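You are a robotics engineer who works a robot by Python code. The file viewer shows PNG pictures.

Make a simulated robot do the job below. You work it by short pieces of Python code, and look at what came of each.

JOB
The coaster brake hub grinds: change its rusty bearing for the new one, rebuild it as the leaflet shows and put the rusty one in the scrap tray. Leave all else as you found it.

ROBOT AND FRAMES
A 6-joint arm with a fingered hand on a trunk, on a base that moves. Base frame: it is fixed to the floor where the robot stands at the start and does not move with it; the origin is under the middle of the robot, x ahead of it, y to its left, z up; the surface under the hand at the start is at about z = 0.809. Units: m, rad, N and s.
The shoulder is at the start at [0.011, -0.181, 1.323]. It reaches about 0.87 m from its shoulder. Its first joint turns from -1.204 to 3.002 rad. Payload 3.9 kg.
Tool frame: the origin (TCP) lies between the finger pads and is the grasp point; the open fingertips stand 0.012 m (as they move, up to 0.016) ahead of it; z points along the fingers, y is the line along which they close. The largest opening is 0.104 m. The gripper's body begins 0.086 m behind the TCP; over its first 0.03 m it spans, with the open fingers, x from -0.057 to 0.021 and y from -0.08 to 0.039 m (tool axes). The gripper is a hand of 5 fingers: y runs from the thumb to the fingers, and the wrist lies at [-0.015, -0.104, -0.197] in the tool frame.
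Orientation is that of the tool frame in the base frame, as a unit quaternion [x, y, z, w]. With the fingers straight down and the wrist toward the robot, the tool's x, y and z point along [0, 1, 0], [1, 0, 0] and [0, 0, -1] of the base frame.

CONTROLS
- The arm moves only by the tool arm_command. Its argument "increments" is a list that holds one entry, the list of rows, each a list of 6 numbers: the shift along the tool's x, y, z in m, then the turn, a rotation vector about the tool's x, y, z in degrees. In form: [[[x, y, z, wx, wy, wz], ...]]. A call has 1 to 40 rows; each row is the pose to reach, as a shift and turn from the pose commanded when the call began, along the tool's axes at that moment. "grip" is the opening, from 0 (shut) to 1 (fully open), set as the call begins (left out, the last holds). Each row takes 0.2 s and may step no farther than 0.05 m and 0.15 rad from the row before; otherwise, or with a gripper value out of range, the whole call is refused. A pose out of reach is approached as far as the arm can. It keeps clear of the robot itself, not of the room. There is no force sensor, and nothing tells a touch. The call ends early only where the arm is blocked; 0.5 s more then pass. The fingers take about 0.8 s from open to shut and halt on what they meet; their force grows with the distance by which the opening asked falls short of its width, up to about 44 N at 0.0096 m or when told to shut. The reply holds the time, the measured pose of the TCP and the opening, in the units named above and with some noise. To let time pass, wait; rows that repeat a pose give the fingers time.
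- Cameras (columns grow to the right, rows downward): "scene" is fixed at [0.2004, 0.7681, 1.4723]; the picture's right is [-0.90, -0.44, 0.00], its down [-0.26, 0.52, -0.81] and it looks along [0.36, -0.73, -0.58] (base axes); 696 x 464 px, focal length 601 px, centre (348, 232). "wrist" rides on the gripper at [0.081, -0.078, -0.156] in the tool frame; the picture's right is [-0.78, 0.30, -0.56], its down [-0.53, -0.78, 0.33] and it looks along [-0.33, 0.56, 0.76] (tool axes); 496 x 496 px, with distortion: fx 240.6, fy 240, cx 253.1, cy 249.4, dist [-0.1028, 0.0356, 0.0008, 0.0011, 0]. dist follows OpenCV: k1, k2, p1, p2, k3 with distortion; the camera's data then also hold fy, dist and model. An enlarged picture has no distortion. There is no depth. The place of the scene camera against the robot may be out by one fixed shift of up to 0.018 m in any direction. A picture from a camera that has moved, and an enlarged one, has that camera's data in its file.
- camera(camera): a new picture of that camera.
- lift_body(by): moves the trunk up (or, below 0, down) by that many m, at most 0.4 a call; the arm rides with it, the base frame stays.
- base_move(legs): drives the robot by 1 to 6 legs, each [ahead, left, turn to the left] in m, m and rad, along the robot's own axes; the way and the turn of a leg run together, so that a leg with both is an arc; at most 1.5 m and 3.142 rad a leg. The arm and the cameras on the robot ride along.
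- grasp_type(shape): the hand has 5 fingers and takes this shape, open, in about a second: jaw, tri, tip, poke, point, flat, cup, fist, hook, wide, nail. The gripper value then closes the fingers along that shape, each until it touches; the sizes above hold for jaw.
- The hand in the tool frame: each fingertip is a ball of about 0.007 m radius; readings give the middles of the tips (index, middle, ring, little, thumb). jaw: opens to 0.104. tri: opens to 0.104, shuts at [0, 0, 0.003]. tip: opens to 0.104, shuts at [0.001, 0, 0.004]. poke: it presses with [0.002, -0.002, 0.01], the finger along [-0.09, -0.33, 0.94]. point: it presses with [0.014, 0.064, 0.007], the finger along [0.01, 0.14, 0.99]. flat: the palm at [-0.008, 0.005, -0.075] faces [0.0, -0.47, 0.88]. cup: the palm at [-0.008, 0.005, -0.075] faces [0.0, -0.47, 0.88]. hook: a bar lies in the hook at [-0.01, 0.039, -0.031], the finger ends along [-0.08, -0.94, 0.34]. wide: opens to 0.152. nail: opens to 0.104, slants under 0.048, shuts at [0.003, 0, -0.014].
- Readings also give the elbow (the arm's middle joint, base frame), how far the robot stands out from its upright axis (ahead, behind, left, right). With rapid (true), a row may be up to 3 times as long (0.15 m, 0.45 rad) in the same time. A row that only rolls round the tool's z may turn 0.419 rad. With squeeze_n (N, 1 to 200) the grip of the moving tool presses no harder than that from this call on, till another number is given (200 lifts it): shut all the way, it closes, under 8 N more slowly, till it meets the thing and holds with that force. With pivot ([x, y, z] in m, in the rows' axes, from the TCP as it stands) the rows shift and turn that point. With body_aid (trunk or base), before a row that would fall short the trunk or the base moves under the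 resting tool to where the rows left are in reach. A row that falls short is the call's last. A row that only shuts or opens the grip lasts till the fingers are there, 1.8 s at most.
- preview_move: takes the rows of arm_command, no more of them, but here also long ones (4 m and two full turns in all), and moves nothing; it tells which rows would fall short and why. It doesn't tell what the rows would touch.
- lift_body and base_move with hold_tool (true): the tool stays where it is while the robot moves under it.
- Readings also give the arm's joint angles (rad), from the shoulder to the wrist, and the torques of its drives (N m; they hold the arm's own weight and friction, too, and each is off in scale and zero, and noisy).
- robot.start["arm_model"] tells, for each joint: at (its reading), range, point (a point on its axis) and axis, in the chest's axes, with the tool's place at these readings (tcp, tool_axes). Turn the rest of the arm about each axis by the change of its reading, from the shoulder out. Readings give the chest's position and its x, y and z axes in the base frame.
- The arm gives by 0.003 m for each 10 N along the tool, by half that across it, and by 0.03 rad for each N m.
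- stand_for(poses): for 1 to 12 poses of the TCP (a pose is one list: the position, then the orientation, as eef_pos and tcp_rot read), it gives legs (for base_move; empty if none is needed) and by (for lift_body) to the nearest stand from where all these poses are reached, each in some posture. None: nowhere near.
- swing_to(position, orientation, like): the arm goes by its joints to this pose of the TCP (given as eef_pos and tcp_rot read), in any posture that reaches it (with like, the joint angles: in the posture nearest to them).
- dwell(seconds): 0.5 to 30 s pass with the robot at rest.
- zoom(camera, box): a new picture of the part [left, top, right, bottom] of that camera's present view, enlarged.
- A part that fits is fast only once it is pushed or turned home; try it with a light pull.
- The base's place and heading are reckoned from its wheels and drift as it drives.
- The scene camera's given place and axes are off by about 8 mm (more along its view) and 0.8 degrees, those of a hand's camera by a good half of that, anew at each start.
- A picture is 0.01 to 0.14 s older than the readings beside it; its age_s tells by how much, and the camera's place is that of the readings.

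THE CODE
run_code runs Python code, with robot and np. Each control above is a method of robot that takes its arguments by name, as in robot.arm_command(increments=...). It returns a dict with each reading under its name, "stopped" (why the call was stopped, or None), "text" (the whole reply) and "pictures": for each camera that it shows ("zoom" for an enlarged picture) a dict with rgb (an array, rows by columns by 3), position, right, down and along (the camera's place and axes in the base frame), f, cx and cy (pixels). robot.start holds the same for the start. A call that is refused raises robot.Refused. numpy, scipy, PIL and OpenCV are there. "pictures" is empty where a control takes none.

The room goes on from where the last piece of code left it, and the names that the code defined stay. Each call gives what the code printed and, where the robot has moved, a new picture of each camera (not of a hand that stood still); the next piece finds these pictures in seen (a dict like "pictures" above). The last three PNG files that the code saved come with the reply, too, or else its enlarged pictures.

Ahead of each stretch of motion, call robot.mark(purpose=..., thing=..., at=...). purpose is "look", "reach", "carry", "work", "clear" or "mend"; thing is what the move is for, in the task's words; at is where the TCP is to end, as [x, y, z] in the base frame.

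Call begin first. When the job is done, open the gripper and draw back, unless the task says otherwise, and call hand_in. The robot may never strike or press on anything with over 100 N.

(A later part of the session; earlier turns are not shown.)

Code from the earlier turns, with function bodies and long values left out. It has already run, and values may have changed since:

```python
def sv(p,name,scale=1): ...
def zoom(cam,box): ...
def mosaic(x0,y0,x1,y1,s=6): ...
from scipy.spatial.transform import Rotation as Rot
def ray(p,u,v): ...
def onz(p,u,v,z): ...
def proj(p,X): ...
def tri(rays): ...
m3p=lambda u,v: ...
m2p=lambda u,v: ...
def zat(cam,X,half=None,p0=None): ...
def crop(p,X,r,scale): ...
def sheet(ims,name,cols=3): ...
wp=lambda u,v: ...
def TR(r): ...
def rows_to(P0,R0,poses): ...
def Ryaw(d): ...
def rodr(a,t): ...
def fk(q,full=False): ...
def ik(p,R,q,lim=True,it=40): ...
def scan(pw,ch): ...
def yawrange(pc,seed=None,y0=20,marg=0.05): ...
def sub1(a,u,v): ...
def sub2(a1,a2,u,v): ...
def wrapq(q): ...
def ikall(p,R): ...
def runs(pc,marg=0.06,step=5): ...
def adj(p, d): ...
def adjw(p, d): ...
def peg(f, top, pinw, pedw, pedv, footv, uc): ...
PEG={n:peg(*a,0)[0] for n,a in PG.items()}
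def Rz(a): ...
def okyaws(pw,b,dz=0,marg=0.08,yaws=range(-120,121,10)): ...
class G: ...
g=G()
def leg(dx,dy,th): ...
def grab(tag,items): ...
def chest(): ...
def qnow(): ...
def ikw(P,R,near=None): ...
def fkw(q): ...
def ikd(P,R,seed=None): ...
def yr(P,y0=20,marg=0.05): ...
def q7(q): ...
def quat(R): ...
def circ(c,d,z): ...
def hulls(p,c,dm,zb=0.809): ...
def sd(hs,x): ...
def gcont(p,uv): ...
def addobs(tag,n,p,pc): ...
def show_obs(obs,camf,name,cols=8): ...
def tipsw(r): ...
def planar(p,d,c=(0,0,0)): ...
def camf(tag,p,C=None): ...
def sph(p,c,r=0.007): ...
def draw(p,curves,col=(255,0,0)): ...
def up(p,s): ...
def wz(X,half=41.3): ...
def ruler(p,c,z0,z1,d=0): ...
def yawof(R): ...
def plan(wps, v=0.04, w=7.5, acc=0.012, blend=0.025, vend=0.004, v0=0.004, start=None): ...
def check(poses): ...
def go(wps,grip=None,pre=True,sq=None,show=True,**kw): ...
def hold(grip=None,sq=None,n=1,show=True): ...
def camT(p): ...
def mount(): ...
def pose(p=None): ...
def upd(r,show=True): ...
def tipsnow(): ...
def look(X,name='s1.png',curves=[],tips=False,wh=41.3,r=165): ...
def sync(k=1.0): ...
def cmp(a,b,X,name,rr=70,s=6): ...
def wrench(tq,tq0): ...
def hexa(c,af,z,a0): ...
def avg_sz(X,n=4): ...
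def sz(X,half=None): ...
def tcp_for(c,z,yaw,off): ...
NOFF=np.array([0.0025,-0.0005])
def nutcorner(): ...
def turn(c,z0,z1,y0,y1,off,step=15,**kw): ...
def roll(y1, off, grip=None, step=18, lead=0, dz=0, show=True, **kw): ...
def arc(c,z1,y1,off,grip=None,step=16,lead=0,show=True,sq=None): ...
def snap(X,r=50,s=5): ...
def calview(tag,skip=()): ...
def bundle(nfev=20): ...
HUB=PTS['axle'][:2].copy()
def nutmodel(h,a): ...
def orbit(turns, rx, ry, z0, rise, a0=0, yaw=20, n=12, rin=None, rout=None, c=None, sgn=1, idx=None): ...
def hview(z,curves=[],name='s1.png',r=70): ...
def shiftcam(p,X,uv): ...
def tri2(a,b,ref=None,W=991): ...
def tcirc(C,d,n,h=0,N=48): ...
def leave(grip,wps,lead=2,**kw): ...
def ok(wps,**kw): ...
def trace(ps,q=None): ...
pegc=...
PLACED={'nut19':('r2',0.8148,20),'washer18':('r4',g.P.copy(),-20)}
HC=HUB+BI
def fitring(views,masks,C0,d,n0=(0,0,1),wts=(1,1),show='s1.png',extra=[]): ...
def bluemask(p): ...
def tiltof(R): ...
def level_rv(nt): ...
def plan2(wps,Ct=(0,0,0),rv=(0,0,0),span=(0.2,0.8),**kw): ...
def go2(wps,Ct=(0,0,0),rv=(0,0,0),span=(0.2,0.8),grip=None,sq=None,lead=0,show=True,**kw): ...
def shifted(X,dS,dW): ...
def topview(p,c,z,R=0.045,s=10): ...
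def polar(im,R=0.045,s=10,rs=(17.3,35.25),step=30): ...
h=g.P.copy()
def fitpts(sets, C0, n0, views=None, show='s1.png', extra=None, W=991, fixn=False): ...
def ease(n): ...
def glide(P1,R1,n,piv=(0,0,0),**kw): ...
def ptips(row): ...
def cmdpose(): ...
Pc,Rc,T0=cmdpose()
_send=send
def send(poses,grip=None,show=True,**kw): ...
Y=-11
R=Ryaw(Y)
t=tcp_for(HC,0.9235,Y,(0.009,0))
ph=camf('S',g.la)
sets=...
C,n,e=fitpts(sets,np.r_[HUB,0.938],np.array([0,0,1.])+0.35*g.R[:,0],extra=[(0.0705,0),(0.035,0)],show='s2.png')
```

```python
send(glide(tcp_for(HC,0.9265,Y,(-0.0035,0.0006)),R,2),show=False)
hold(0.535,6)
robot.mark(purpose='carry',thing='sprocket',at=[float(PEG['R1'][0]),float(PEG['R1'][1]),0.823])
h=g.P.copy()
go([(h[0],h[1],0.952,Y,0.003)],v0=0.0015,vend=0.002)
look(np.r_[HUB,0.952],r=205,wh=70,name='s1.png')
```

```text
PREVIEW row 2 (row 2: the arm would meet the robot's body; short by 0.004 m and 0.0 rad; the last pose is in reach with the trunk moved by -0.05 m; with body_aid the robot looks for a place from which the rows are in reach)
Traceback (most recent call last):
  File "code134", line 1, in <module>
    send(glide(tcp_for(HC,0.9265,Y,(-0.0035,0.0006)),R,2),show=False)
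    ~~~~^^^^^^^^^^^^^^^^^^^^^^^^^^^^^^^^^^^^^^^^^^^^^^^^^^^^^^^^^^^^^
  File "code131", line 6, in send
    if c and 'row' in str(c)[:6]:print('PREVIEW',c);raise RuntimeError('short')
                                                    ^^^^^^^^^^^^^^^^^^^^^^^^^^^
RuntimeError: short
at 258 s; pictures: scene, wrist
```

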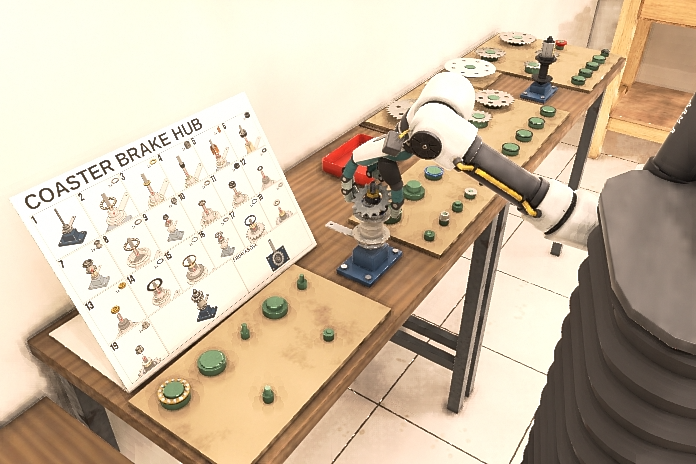

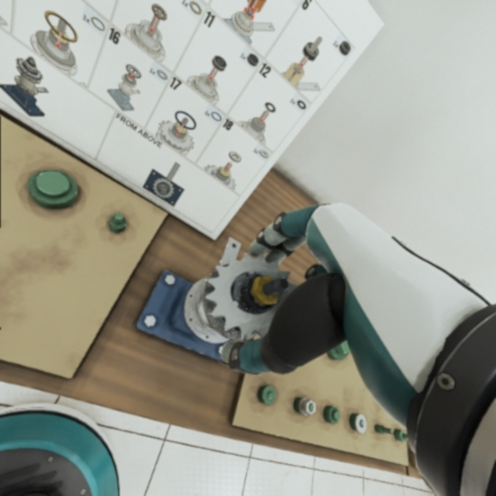

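```python
Y=-7;R=Ryaw(Y)
robot.mark(purpose='reach',thing='sprocket',at=tcp_for(HC,0.9265,Y,(-0.0035,0.0006)).tolist())
send(glide(tcp_for(HC,0.9265,Y,(-0.0035,0.0004)),R,2),show=False)
hold(0.535,6)
robot.mark(purpose='carry',thing='sprocket',at=[float(PEG['R1'][0]),float(PEG['R1'][1]),0.823])
h=g.P.copy()
go([(h[0],h[1],0.952,Y,0.003)],v0=0.0015,vend=0.002)
look(np.r_[HUB,0.952],r=205,wh=70,name='s1.png')
```

```text
t 259.5  pos [0.514  0.0187 0.9265] yaw -7.0 err [ 1.2 -0.7  0. ] [-0.1  -0.22 -0.  ] w 0.0531 tq [6.85, 0.31, 7.33, -0.85, 0.97, -0.09] tips [[9.5, 34.5, 3.9], [-9.0, 32.1, 4.5], [-0.1, -34.5, 2.9]]
t 262.4  pos [0.5132 0.0185 0.952 ] yaw -6.9 err [ 0.5 -0.9 -0. ] [-0.   -0.13  0.07] w 0.0543 tq [6.82, 1.16, 7.49, -0.66, 1.07, -0.02] tips [[8.8, 33.9, 3.9], [-9.0, 32.4, 3.5], [-0.1, -36.0, 3.7]]
at 262 s; pictures: scene, wrist, s1.png
```

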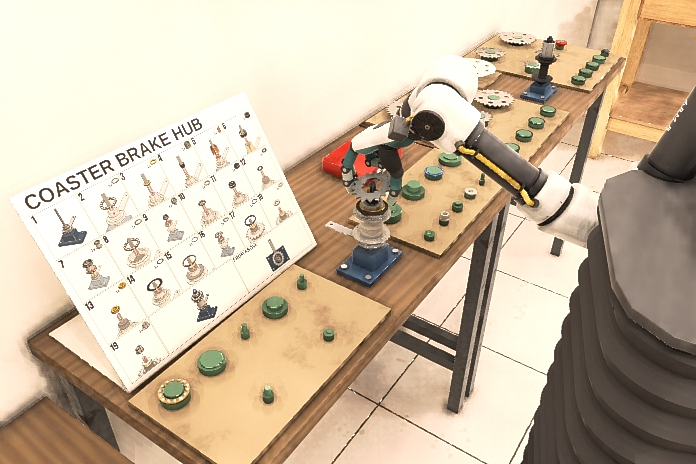

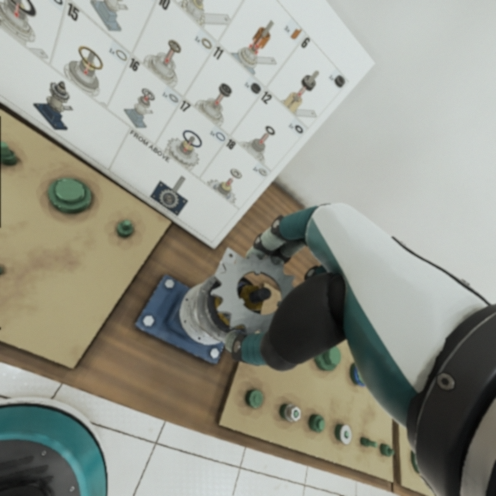

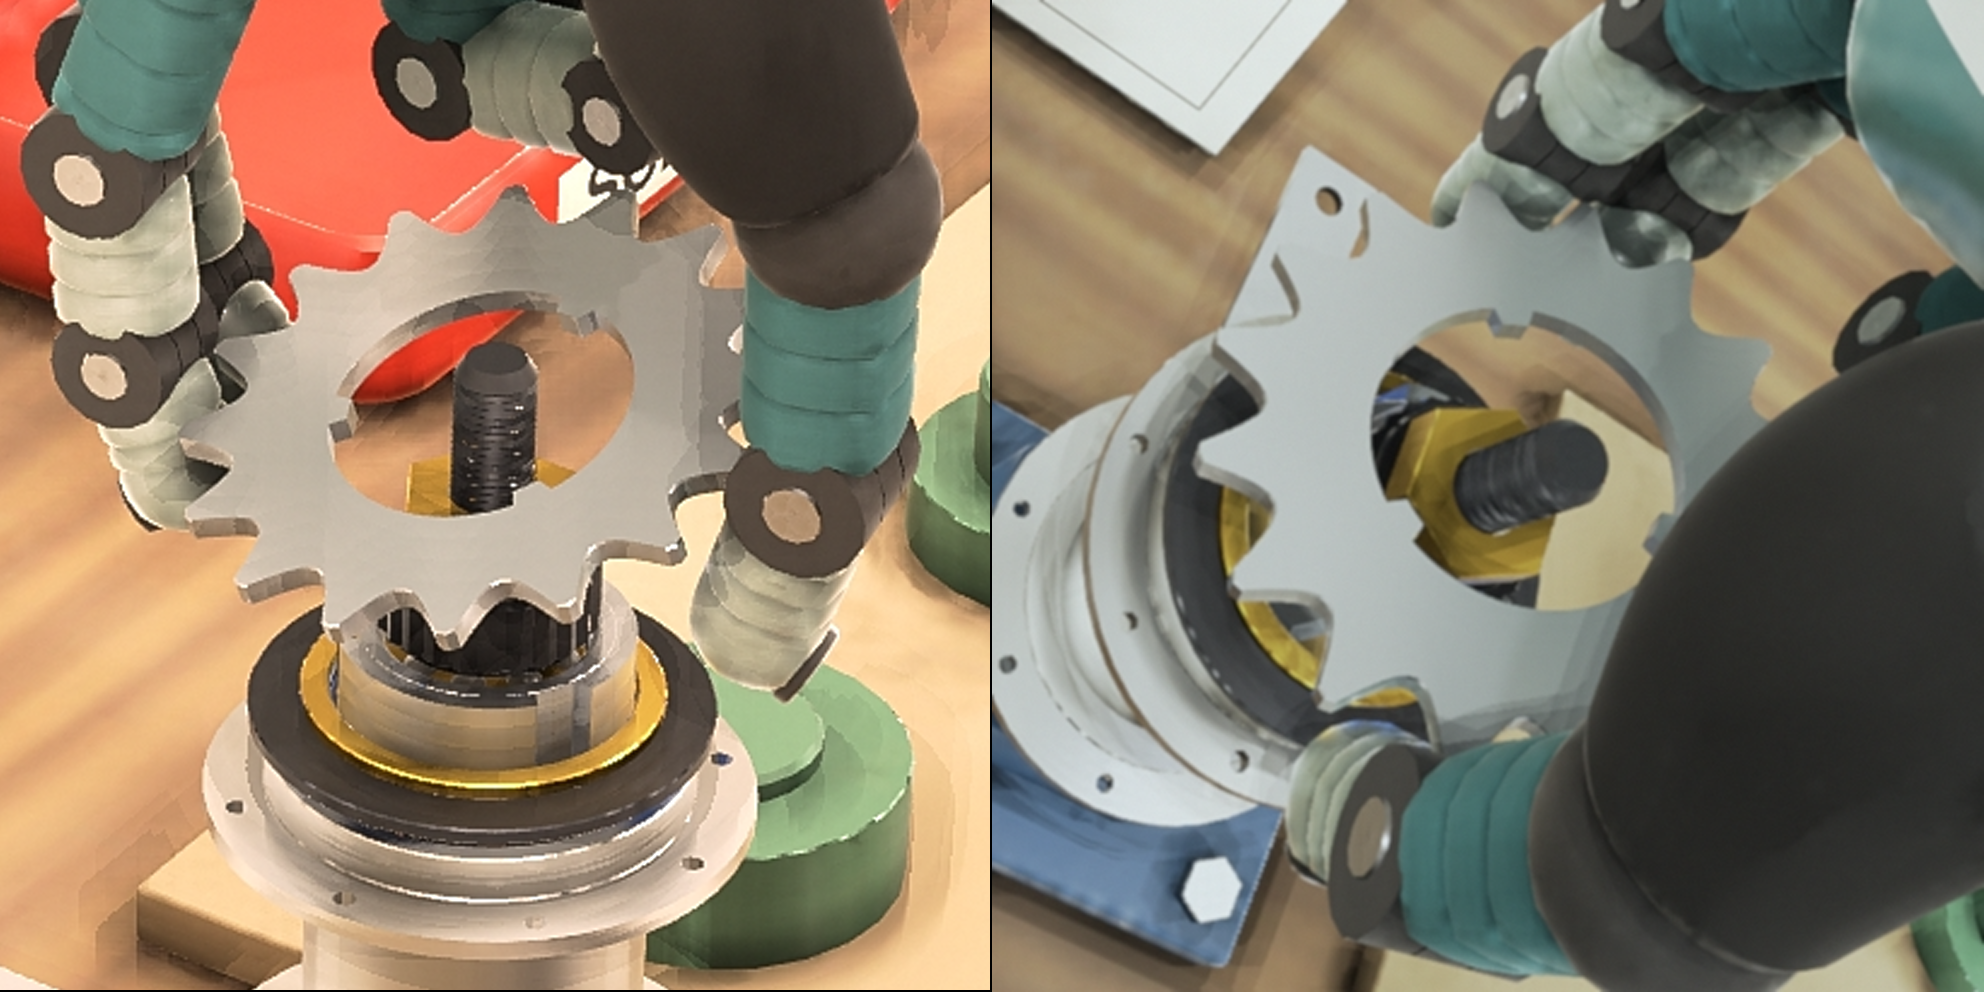

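```python
sets=[(0,0.0705,0,[(403,211),(515,186),(622,192),(295,268),(216,346),(180,432),(187,517),(240,578),(335,620),(448,630),(570,604),(678,545)]),
      (1,0.0705,0,[(1480,183),(1368,200),(1281,252),(1220,338),(1203,452),(1242,575),(1326,683),(1768,348),(1688,262)])]
C,n,e=fitpts(sets,np.r_[HUB,0.96],np.array([0,0,1.])+0.33*g.R[:,0],extra=[(0.0705,0),(0.035,0),(0.030,0)],show='s2.png')
print(C,n,e,'tool',g.R.T@(C-g.P)*1e3,g.R.T@n)
```

```text
[0.5129 0.0197 0.9655] [0.151  0.2912 0.9447] 0.4843609227347453 tool [  0.2891   0.1331 -13.464 ] [ 0.3074  0.1144 -0.9447]
at 262 s; pictures: s2.png
```

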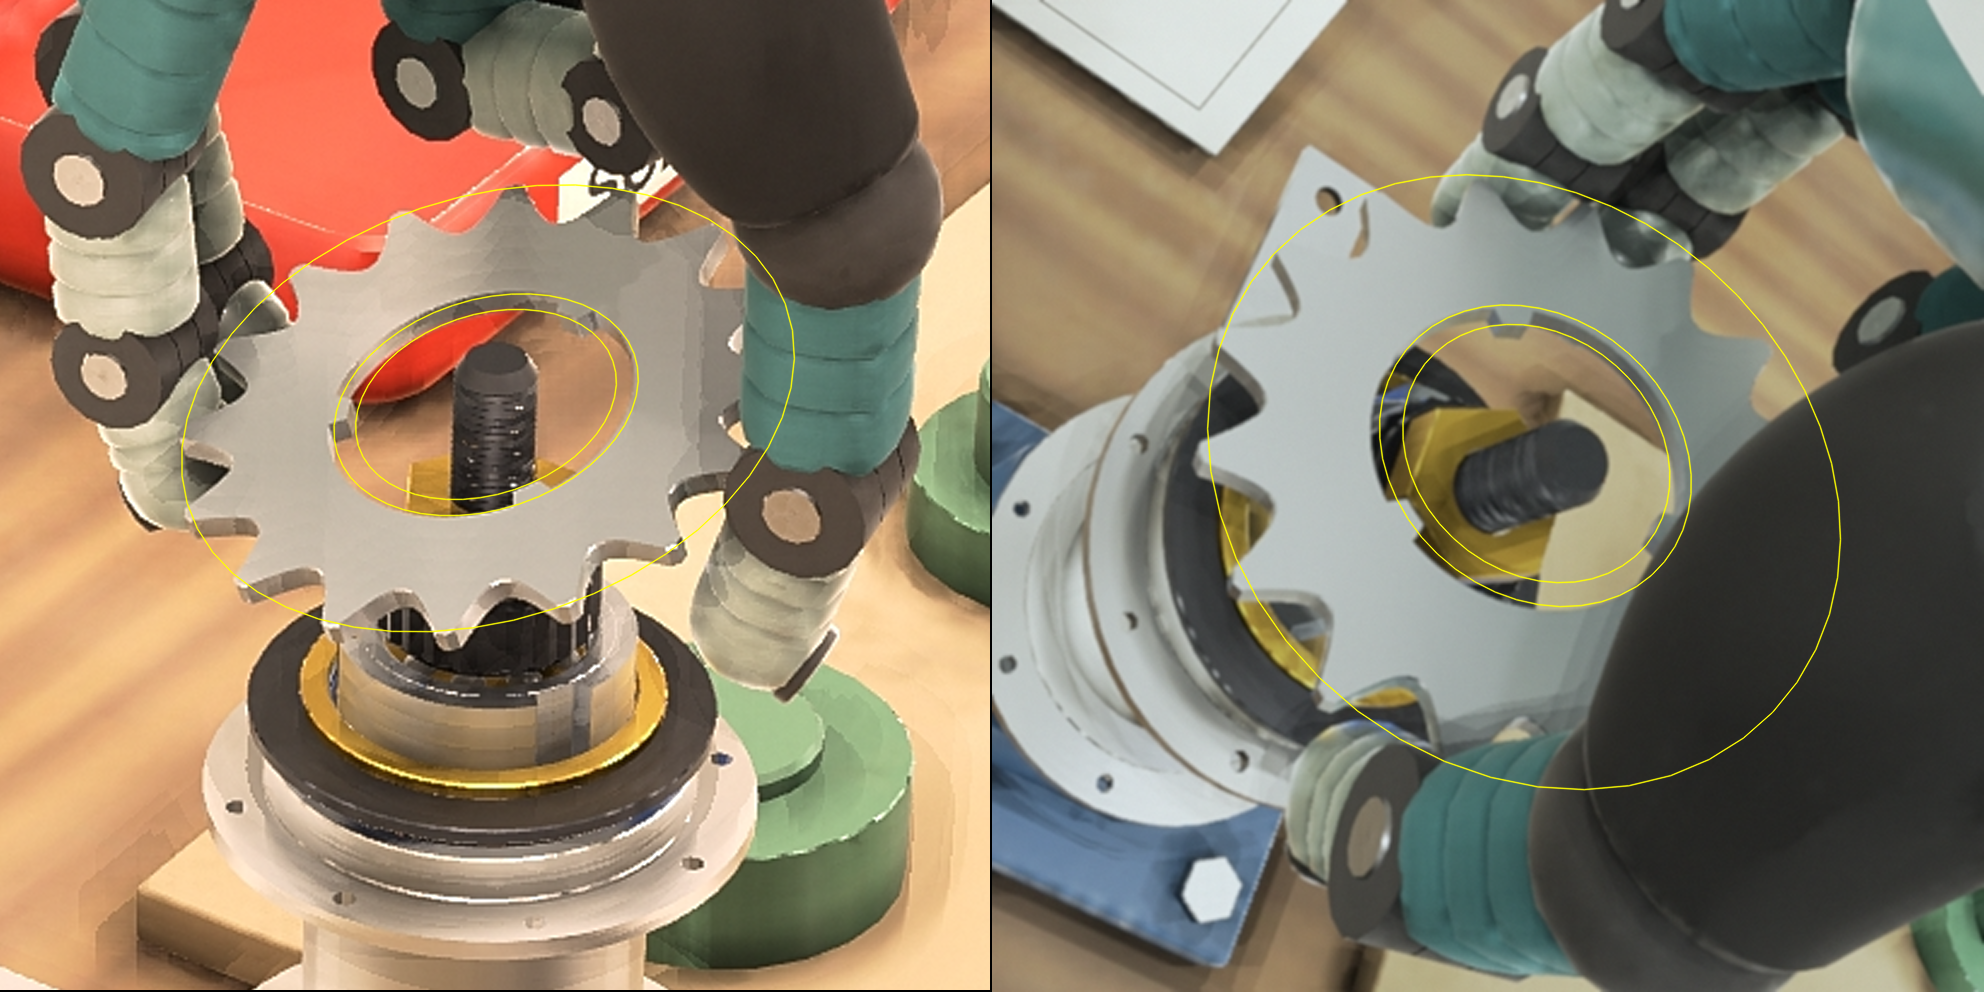

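```python
Ct=g.R.T@(C-g.P);nt=g.R.T@n;rv=level_rv(nt)*np.array([0.6,0.8,0]);print(np.degrees(rv))
c=np.array(PEG['R1'][:2])
wps=[(C[0],C[1],1.003,Y,0.008),(c[0]-0.004,-0.085,0.995,-3,0.022),(c[0],c[1],0.93,0,0.022),(c[0],c[1],0.848,0,0.018)]
go2(wps,Ct,rv,span=(0.3,0.85),acc=0.004,blend=0.03,v0=0.002,vend=0.002)
look(np.r_[c,0.838],r=205,wh=70,curves=pegc('R1'))
```

```text
[-4.0064 14.3569  0.    ]
t 267.0  pos [ 0.5388 -0.1205  0.8353] yaw -0.5 err [-1.6 -0.6  0.4] [-0.13 -0.12  0.02] w 0.0543 tq [4.29, 13.07, 6.73, -0.89, 1.22, -0.07] tips [[8.8, 33.9, 3.9], [-9.0, 32.4, 3.5], [-0.1, -36.0, 3.7]]
at 267 s; pictures: scene, wrist, s1.png
```

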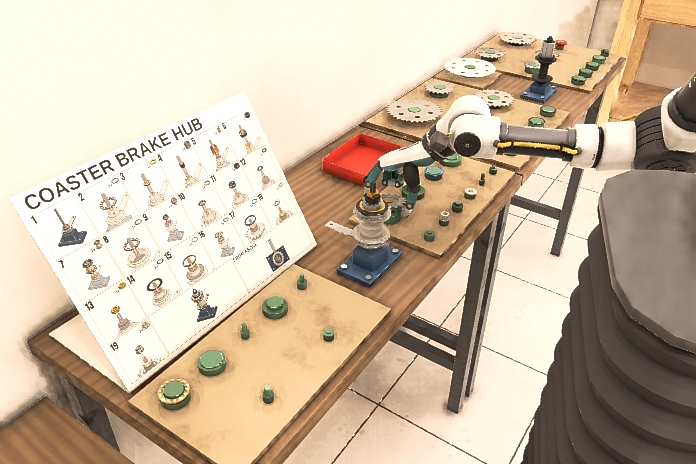

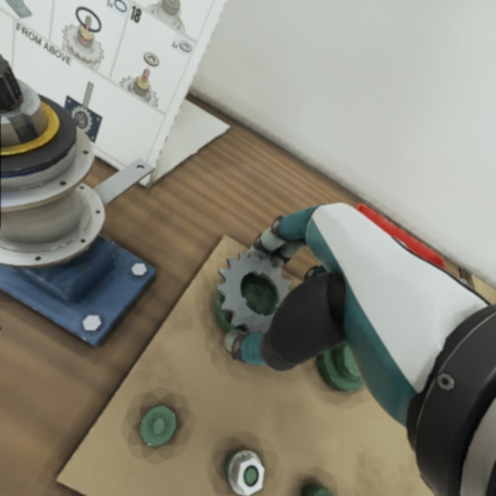

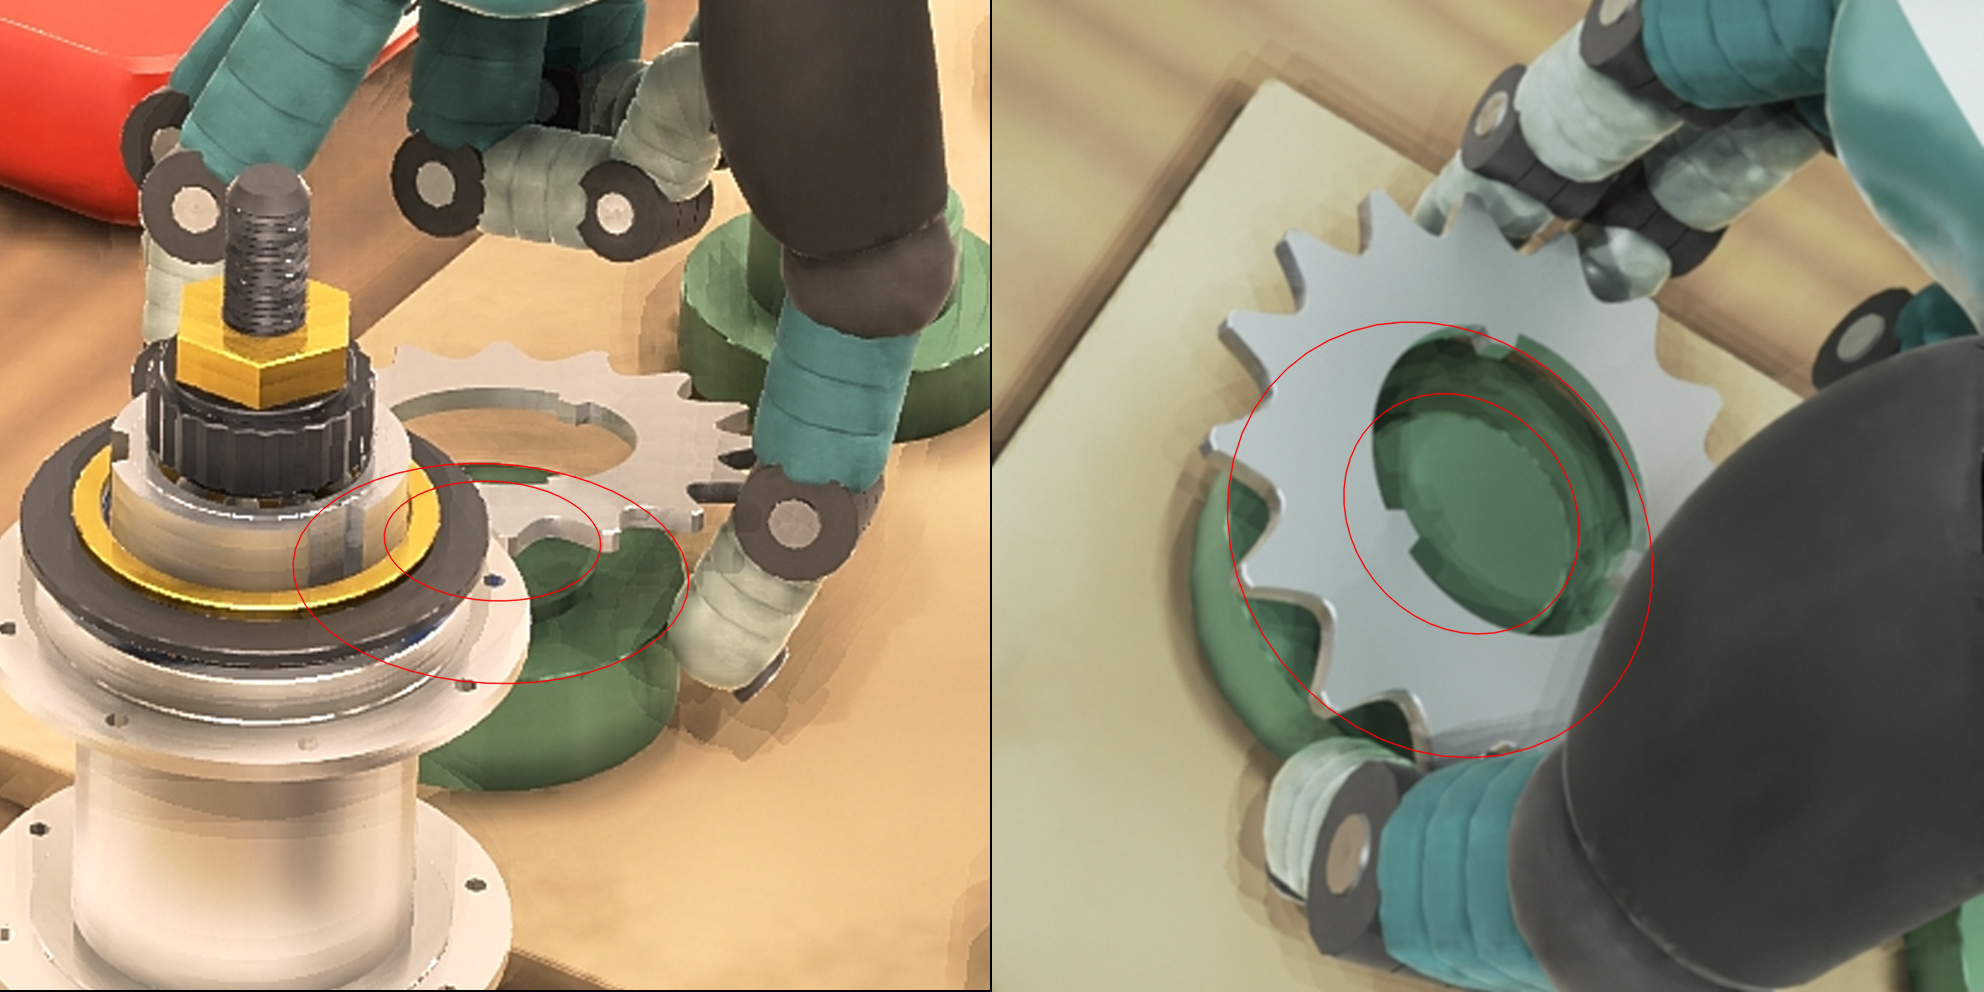

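```python
V=shifted(np.r_[c,0.8257],(-2,-2),(-4,0))
sets=[(0,0.0705,0,[(400,347),(500,341),(602,353),(688,376),(745,404),(700,510),(612,531)]),(0,0.035,0,[(400,407),(450,391),(510,388),(560,395),(610,412),(637,442),(610,472)]),
      (1,0.0705,0,[(1380,192),(1293,231),(1230,316),(1213,432),(1248,572),(1326,703),(1720,400),(1466,197)]),(1,0.035,0,[(1373,420),(1385,372),(1420,337),(1560,352),(1610,410),(1640,500),(1560,636),(1500,625),(1440,588)])]
C,n,e=fitpts(sets,np.r_[c,0.848],np.array([0,0,1.]),views=V,show='s2.png')
print(C,n,e,(C[:2]-c)*1e3,'tool',g.R.T@(C-g.P)*1e3,g.R.T@n);print(tipsnow())
```

```text
[ 0.5375 -0.1235  0.8473] [ 0.0828 -0.1856  0.9791] 0.3444864224005156 [-2.0386 -0.5915] tool [ -0.447   -1.9458 -13.0463] [ 0.0621  0.1519 -0.9864]
[[ 0.5728 -0.1113  0.8362]
 [ 0.5714 -0.1286  0.8321]
 [ 0.5277 -0.1585  0.885 ]
 [ 0.5262 -0.1705  0.8876]
 [ 0.5031 -0.1194  0.8292]]
at 267 s; pictures: s2.png
```

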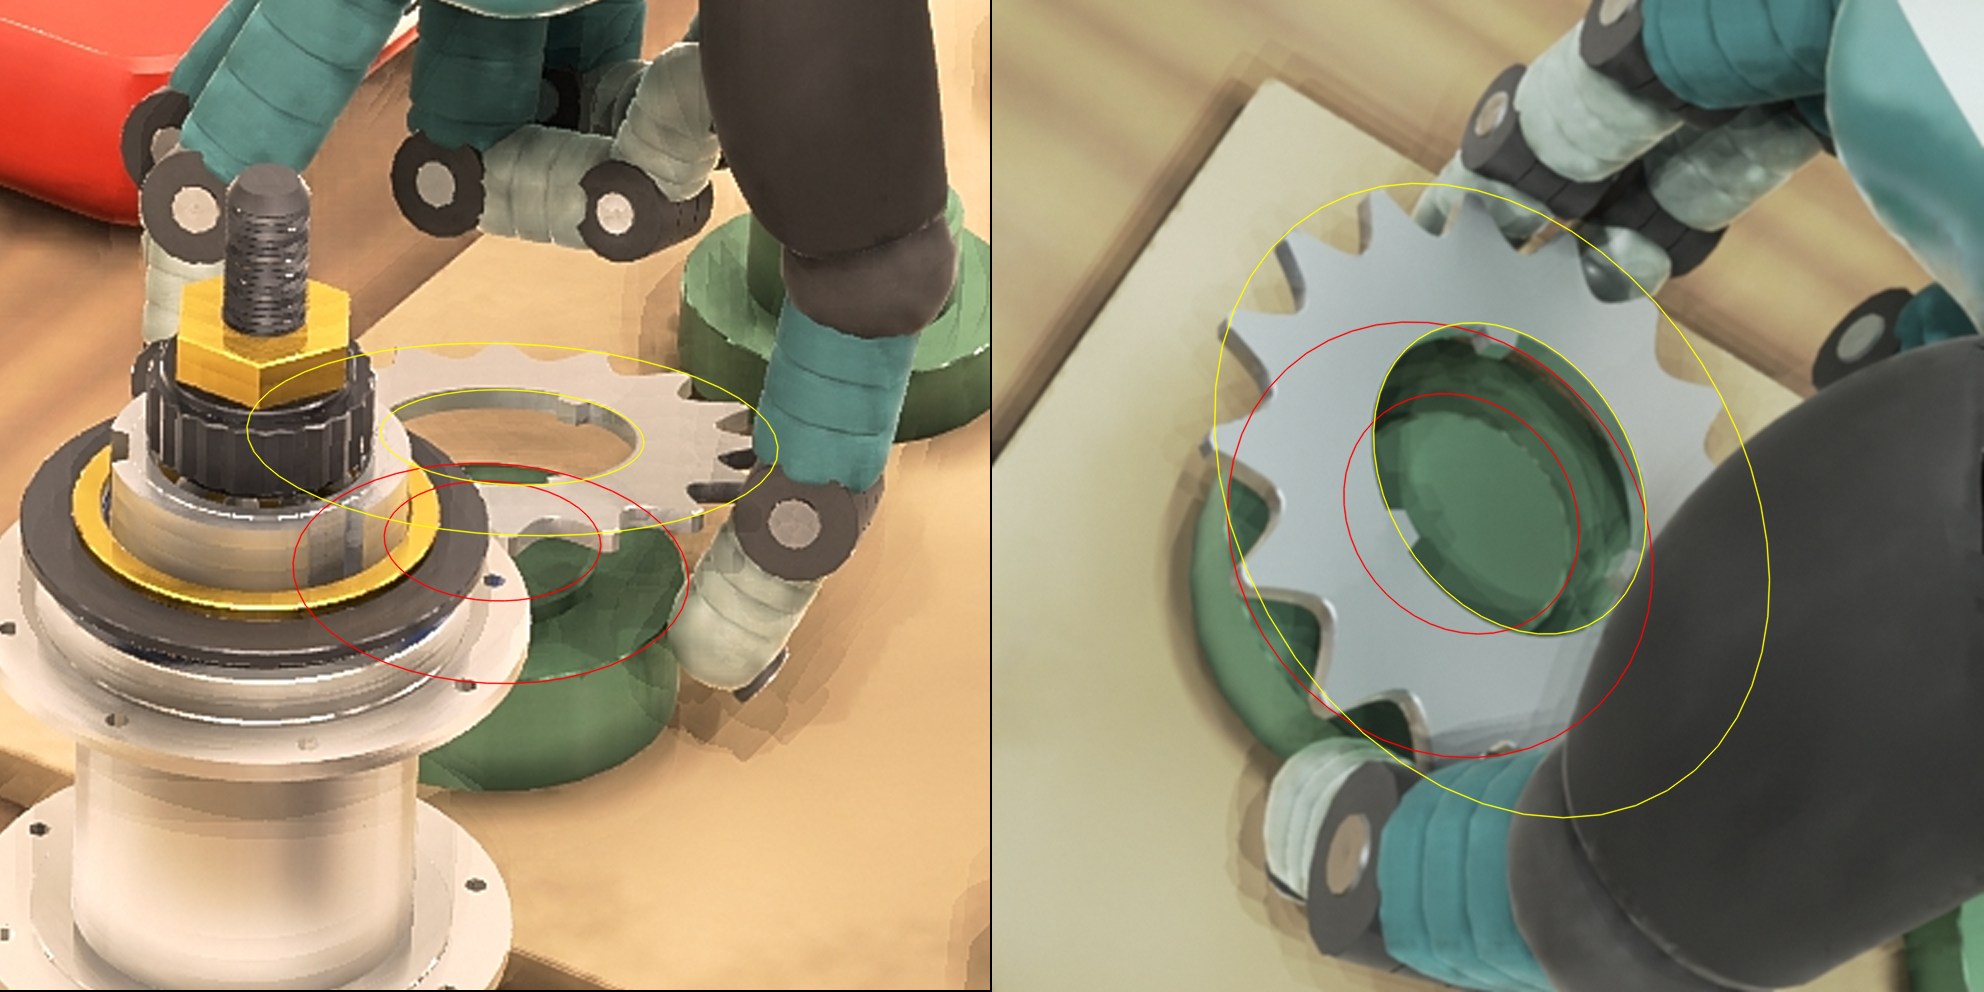

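```python
Ct=g.R.T@(C-g.P)
R1_=Ryaw(0)@Rot.from_rotvec(np.radians([-4,6,0])).as_matrix()
P1=np.r_[c+[-0.0003,0],0.8368]-R1_@Ct
print(P1+np.array(g.r['fingertips'])[[0,1,4]]@R1_.T)
send(glide(P1,R1_,7,piv=Ct))
look(np.r_[c,0.832],r=205,wh=70,name='s1.png')
hold(0.60,show=False)
hold(0.70)
look(np.r_[c,0.832],r=205,wh=70,name='s2.png')
```

```text
[[ 0.5761 -0.1121  0.8234]
 [ 0.5747 -0.1299  0.8219]
 [ 0.5064 -0.1207  0.8179]]
t 268.8  pos [ 0.5409 -0.1222  0.8248] yaw -0.4 err [-1.2 -1.   0.8] [ 0.14 -0.09 -0.14] w 0.0544 tq [5.74, 11.45, 7.44, -1.05, 1.17, -0.08] tips [[8.8, 33.9, 3.9], [-9.0, 32.4, 3.5], [-0.1, -36.0, 3.7]]
t 270.2  pos [ 0.5407 -0.1221  0.8244] yaw -0.4 err [-1.3 -0.9  0.3] [ 0.16 -0.11 -0.13] w 0.072 tq [5.2, 12.52, 7.05, -0.82, 0.99, -0.07] tips [[9.1, 43.0, 4.2], [-9.6, 43.4, 3.5], [-0.3, -44.3, 2.4]]
at 270 s; pictures: scene, wrist, s1.png, s2.png
```

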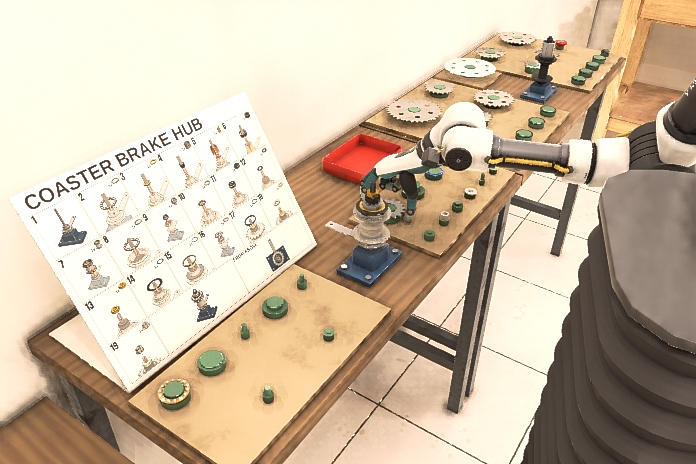

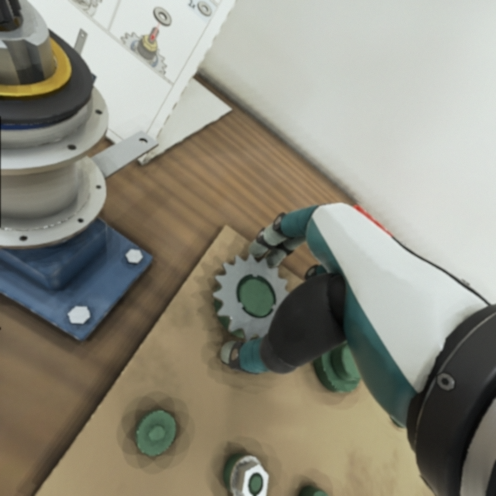

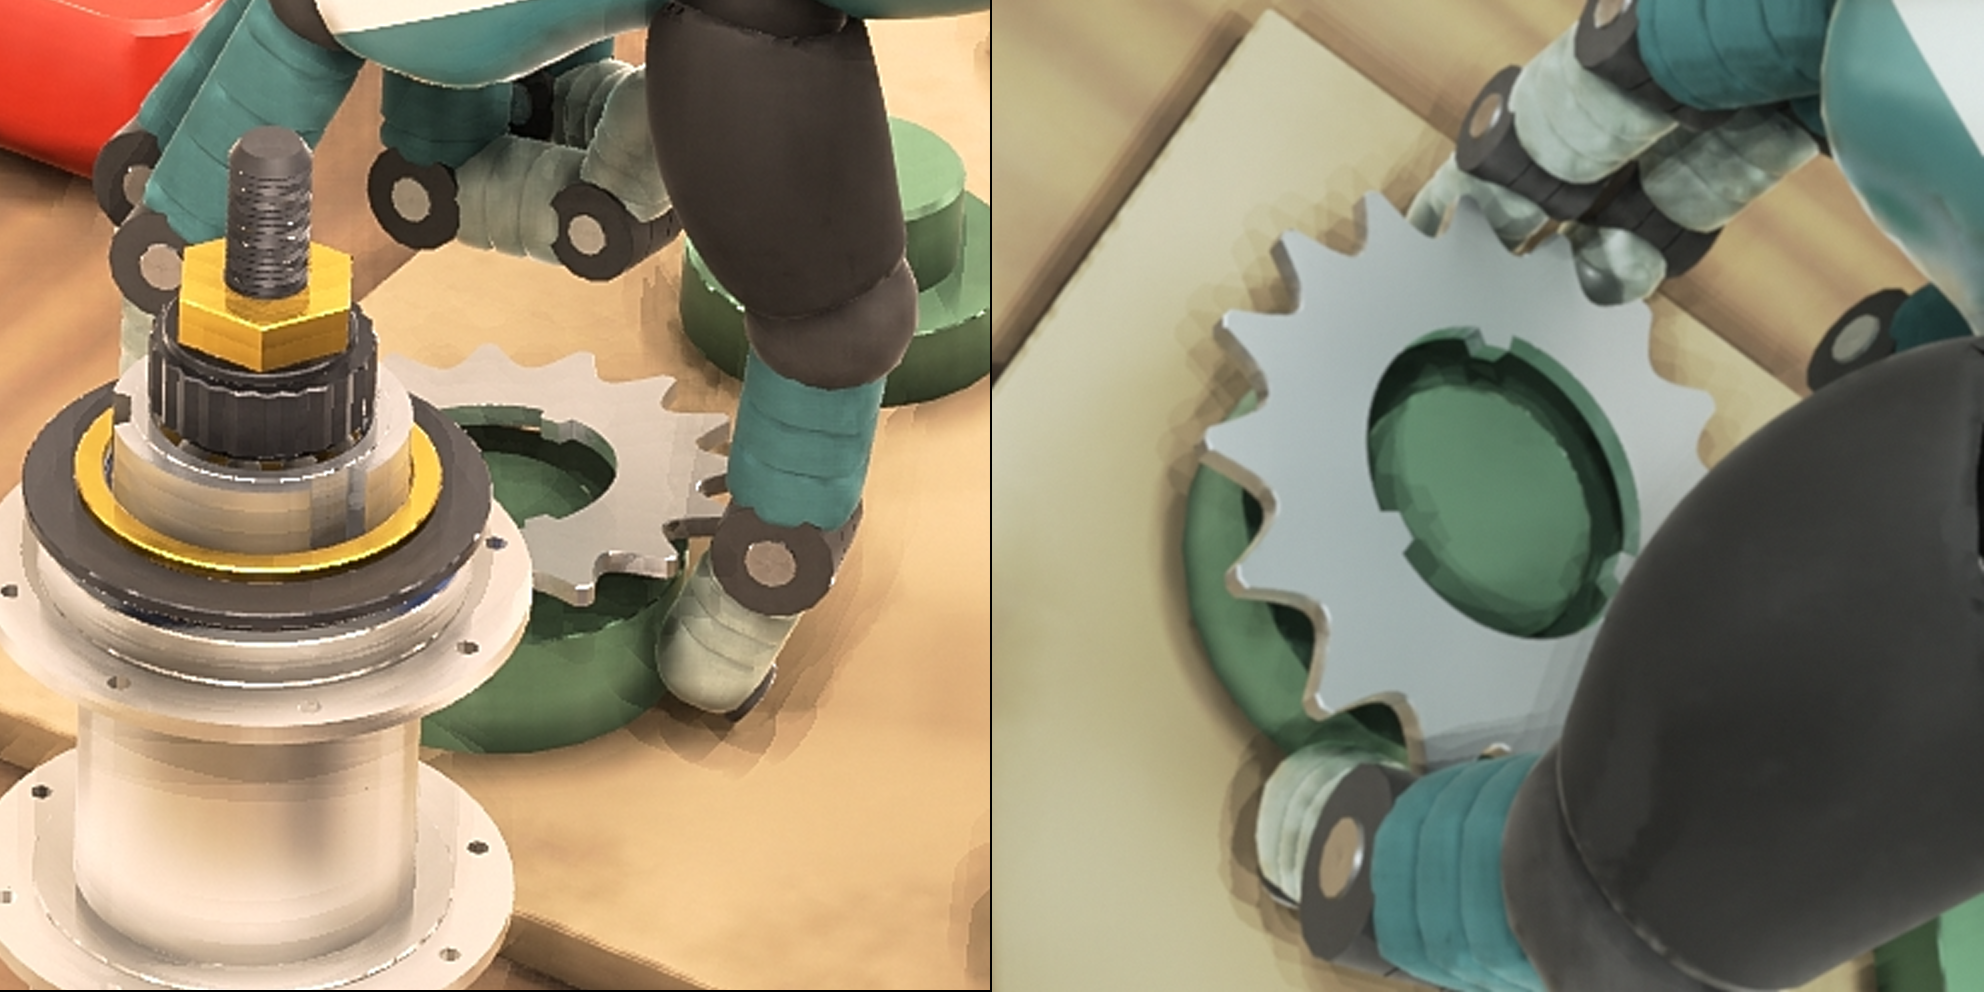

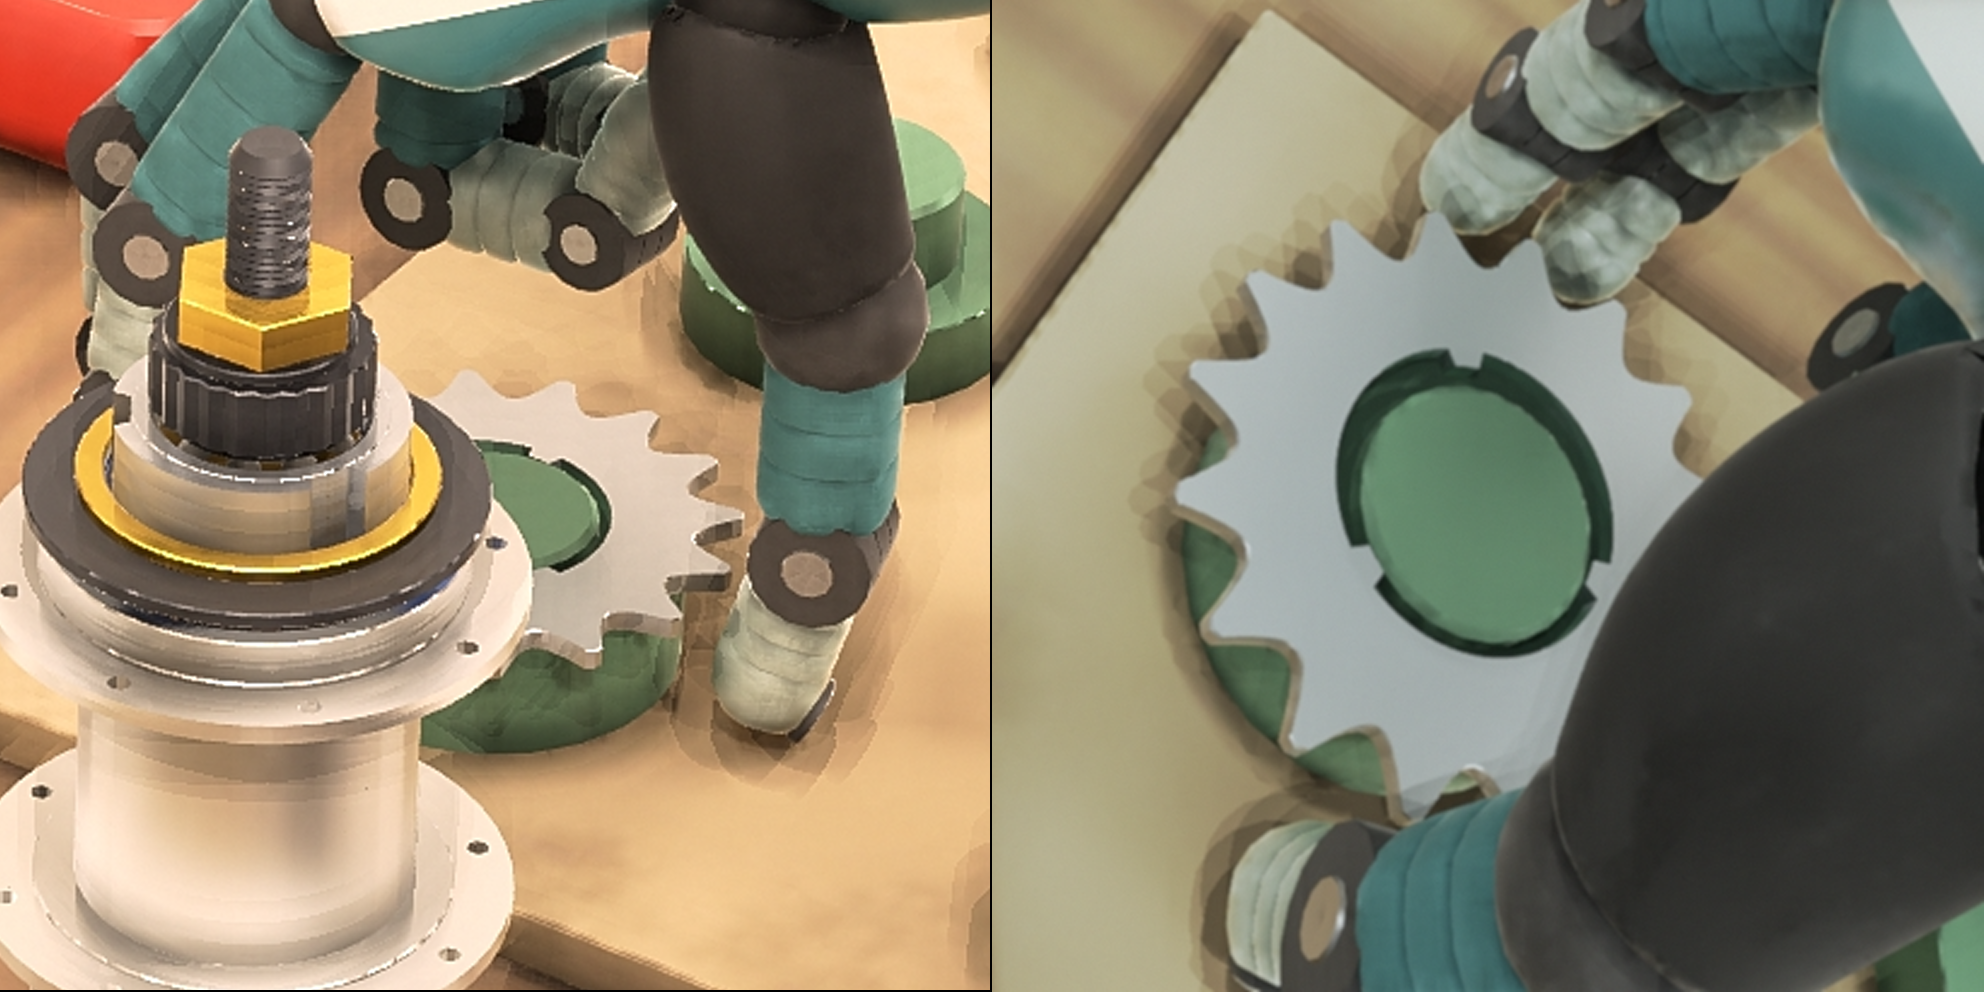

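```python
PLACED['sprocket16']=('R1',g.P.copy(),0)
t=tcp_for(HC,0.9445,20,NOFF);h=g.P.copy()
robot.mark(purpose='clear',thing='sprocket',at=[h[0],h[1],0.88])
go2([(h[0],h[1],0.90,0),(h[0]-0.005,h[1]+0.02,0.995,8),(t[0],t[1],0.995,20)],span=(0.2,0.7),grip=0.76,blend=0.04,show=False)
robot.mark(purpose='reach',thing='locknut',at=t.tolist())
upd(robot.grasp_type(shape='nail'),False)
go([(t[0],t[1],0.975,20,0.006),(*t,20,0.008)],grip=0.25,sq=200,blend=0.002)
look(np.r_[HUB,0.945],r=165,wh=50,tips=True)
```

```text
t 276.4  pos [0.5131 0.0135 0.9434] yaw 19.9 err [-0.9 -0.2 -1.1] [ 0.08  0.02 -0.07] w 0.0258 tq [6.32, 5.09, 6.81, -0.48, 1.02, -0.03] tips [[2.7, 18.8, -15.2], [-8.8, -4.5, -48.6], [1.4, -19.3, -16.1]]
at 276 s; pictures: scene, wrist, s1.png
```

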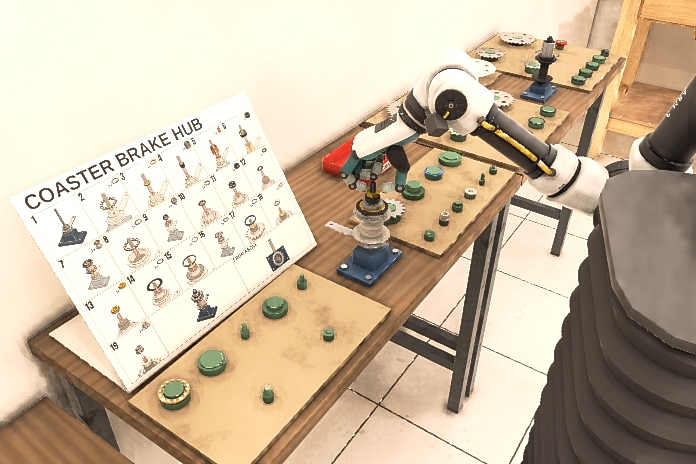

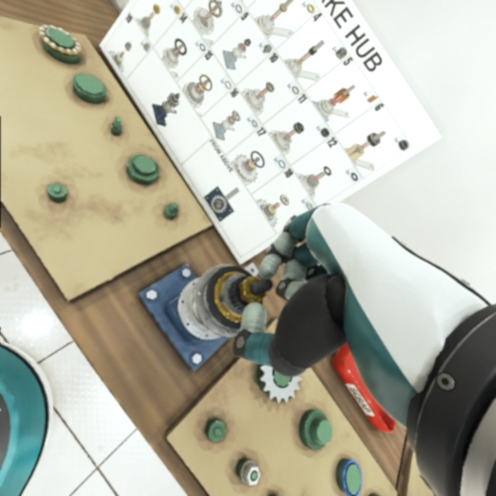

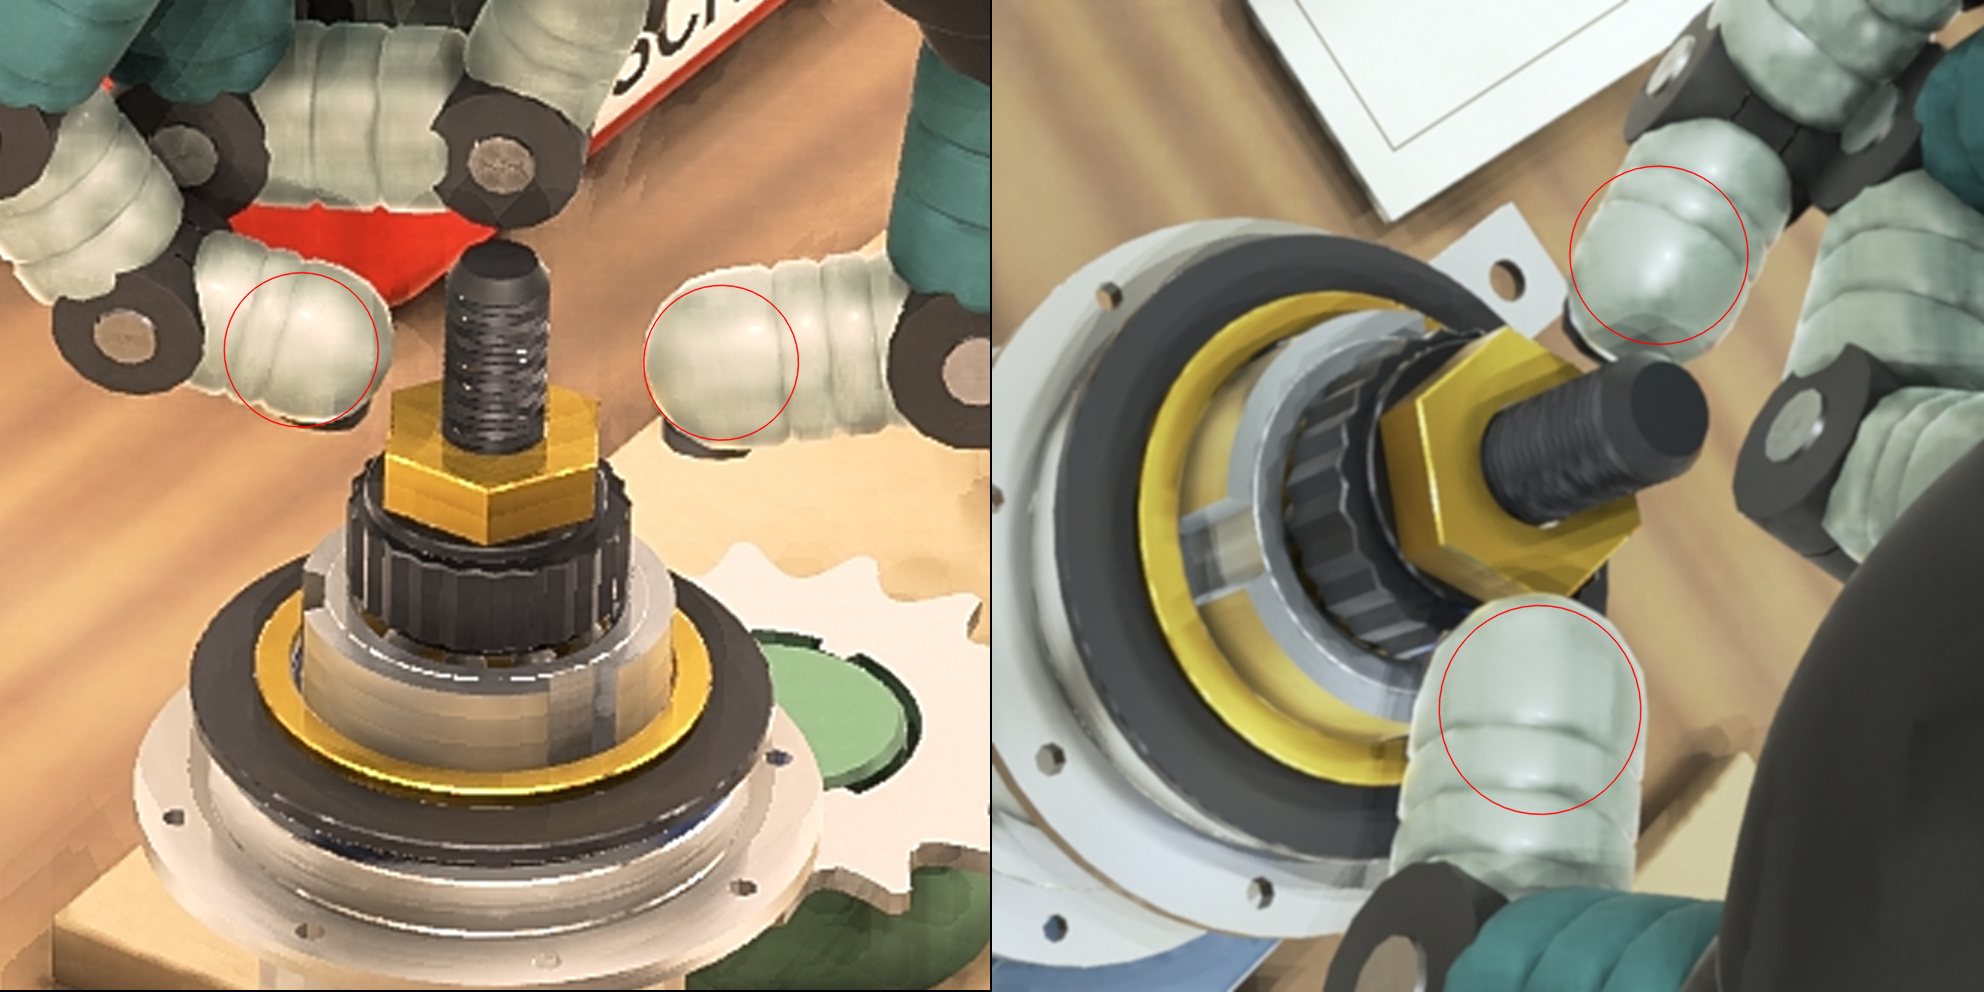

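```python
HC2=HC+(Ryaw(20)@[0,0.0014,0])[:2]
send(glide(tcp_for(HC2,0.9420,20,NOFF),Ryaw(20),2),show=False)
tq0=np.array(g.r['joint torques'])
hold(0,200)
look(np.r_[HUB,0.945],r=130,wh=41.3,name='s1.png')
robot.mark(purpose='work',thing='locknut',at=g.P.tolist())
arc(HC2,0.9425,80,NOFF,step=8)
look(np.r_[HUB,0.945],r=130,wh=41.3,name='s2.png')
```

```text
t 278.5  pos [0.5137 0.0131 0.9433] yaw 19.8 err [-1.6 -1.1  1.3] [ 0.12  0.08 -0.22] w 0.0154 tq [6.37, 5.28, 6.74, -0.42, 1.13, -0.07] tips [[2.5, 15.6, -14.2], [-8.7, -3.8, -50.3], [2.5, -14.3, -13.9]]
t 281.0  pos [0.5149 0.0155 0.9438] yaw 80.1 err [-1.6 -0.9  1.3] [-0.04  0.    0.07] w 0.0133 tq [7.12, 5.0, 5.58, 0.93, 0.01, -0.02] tips [[2.9, 16.8, -13.6], [-9.7, -2.7, -58.5], [2.4, -12.9, -14.6]]
at 281 s; pictures: scene, wrist, s1.png, s2.png
```

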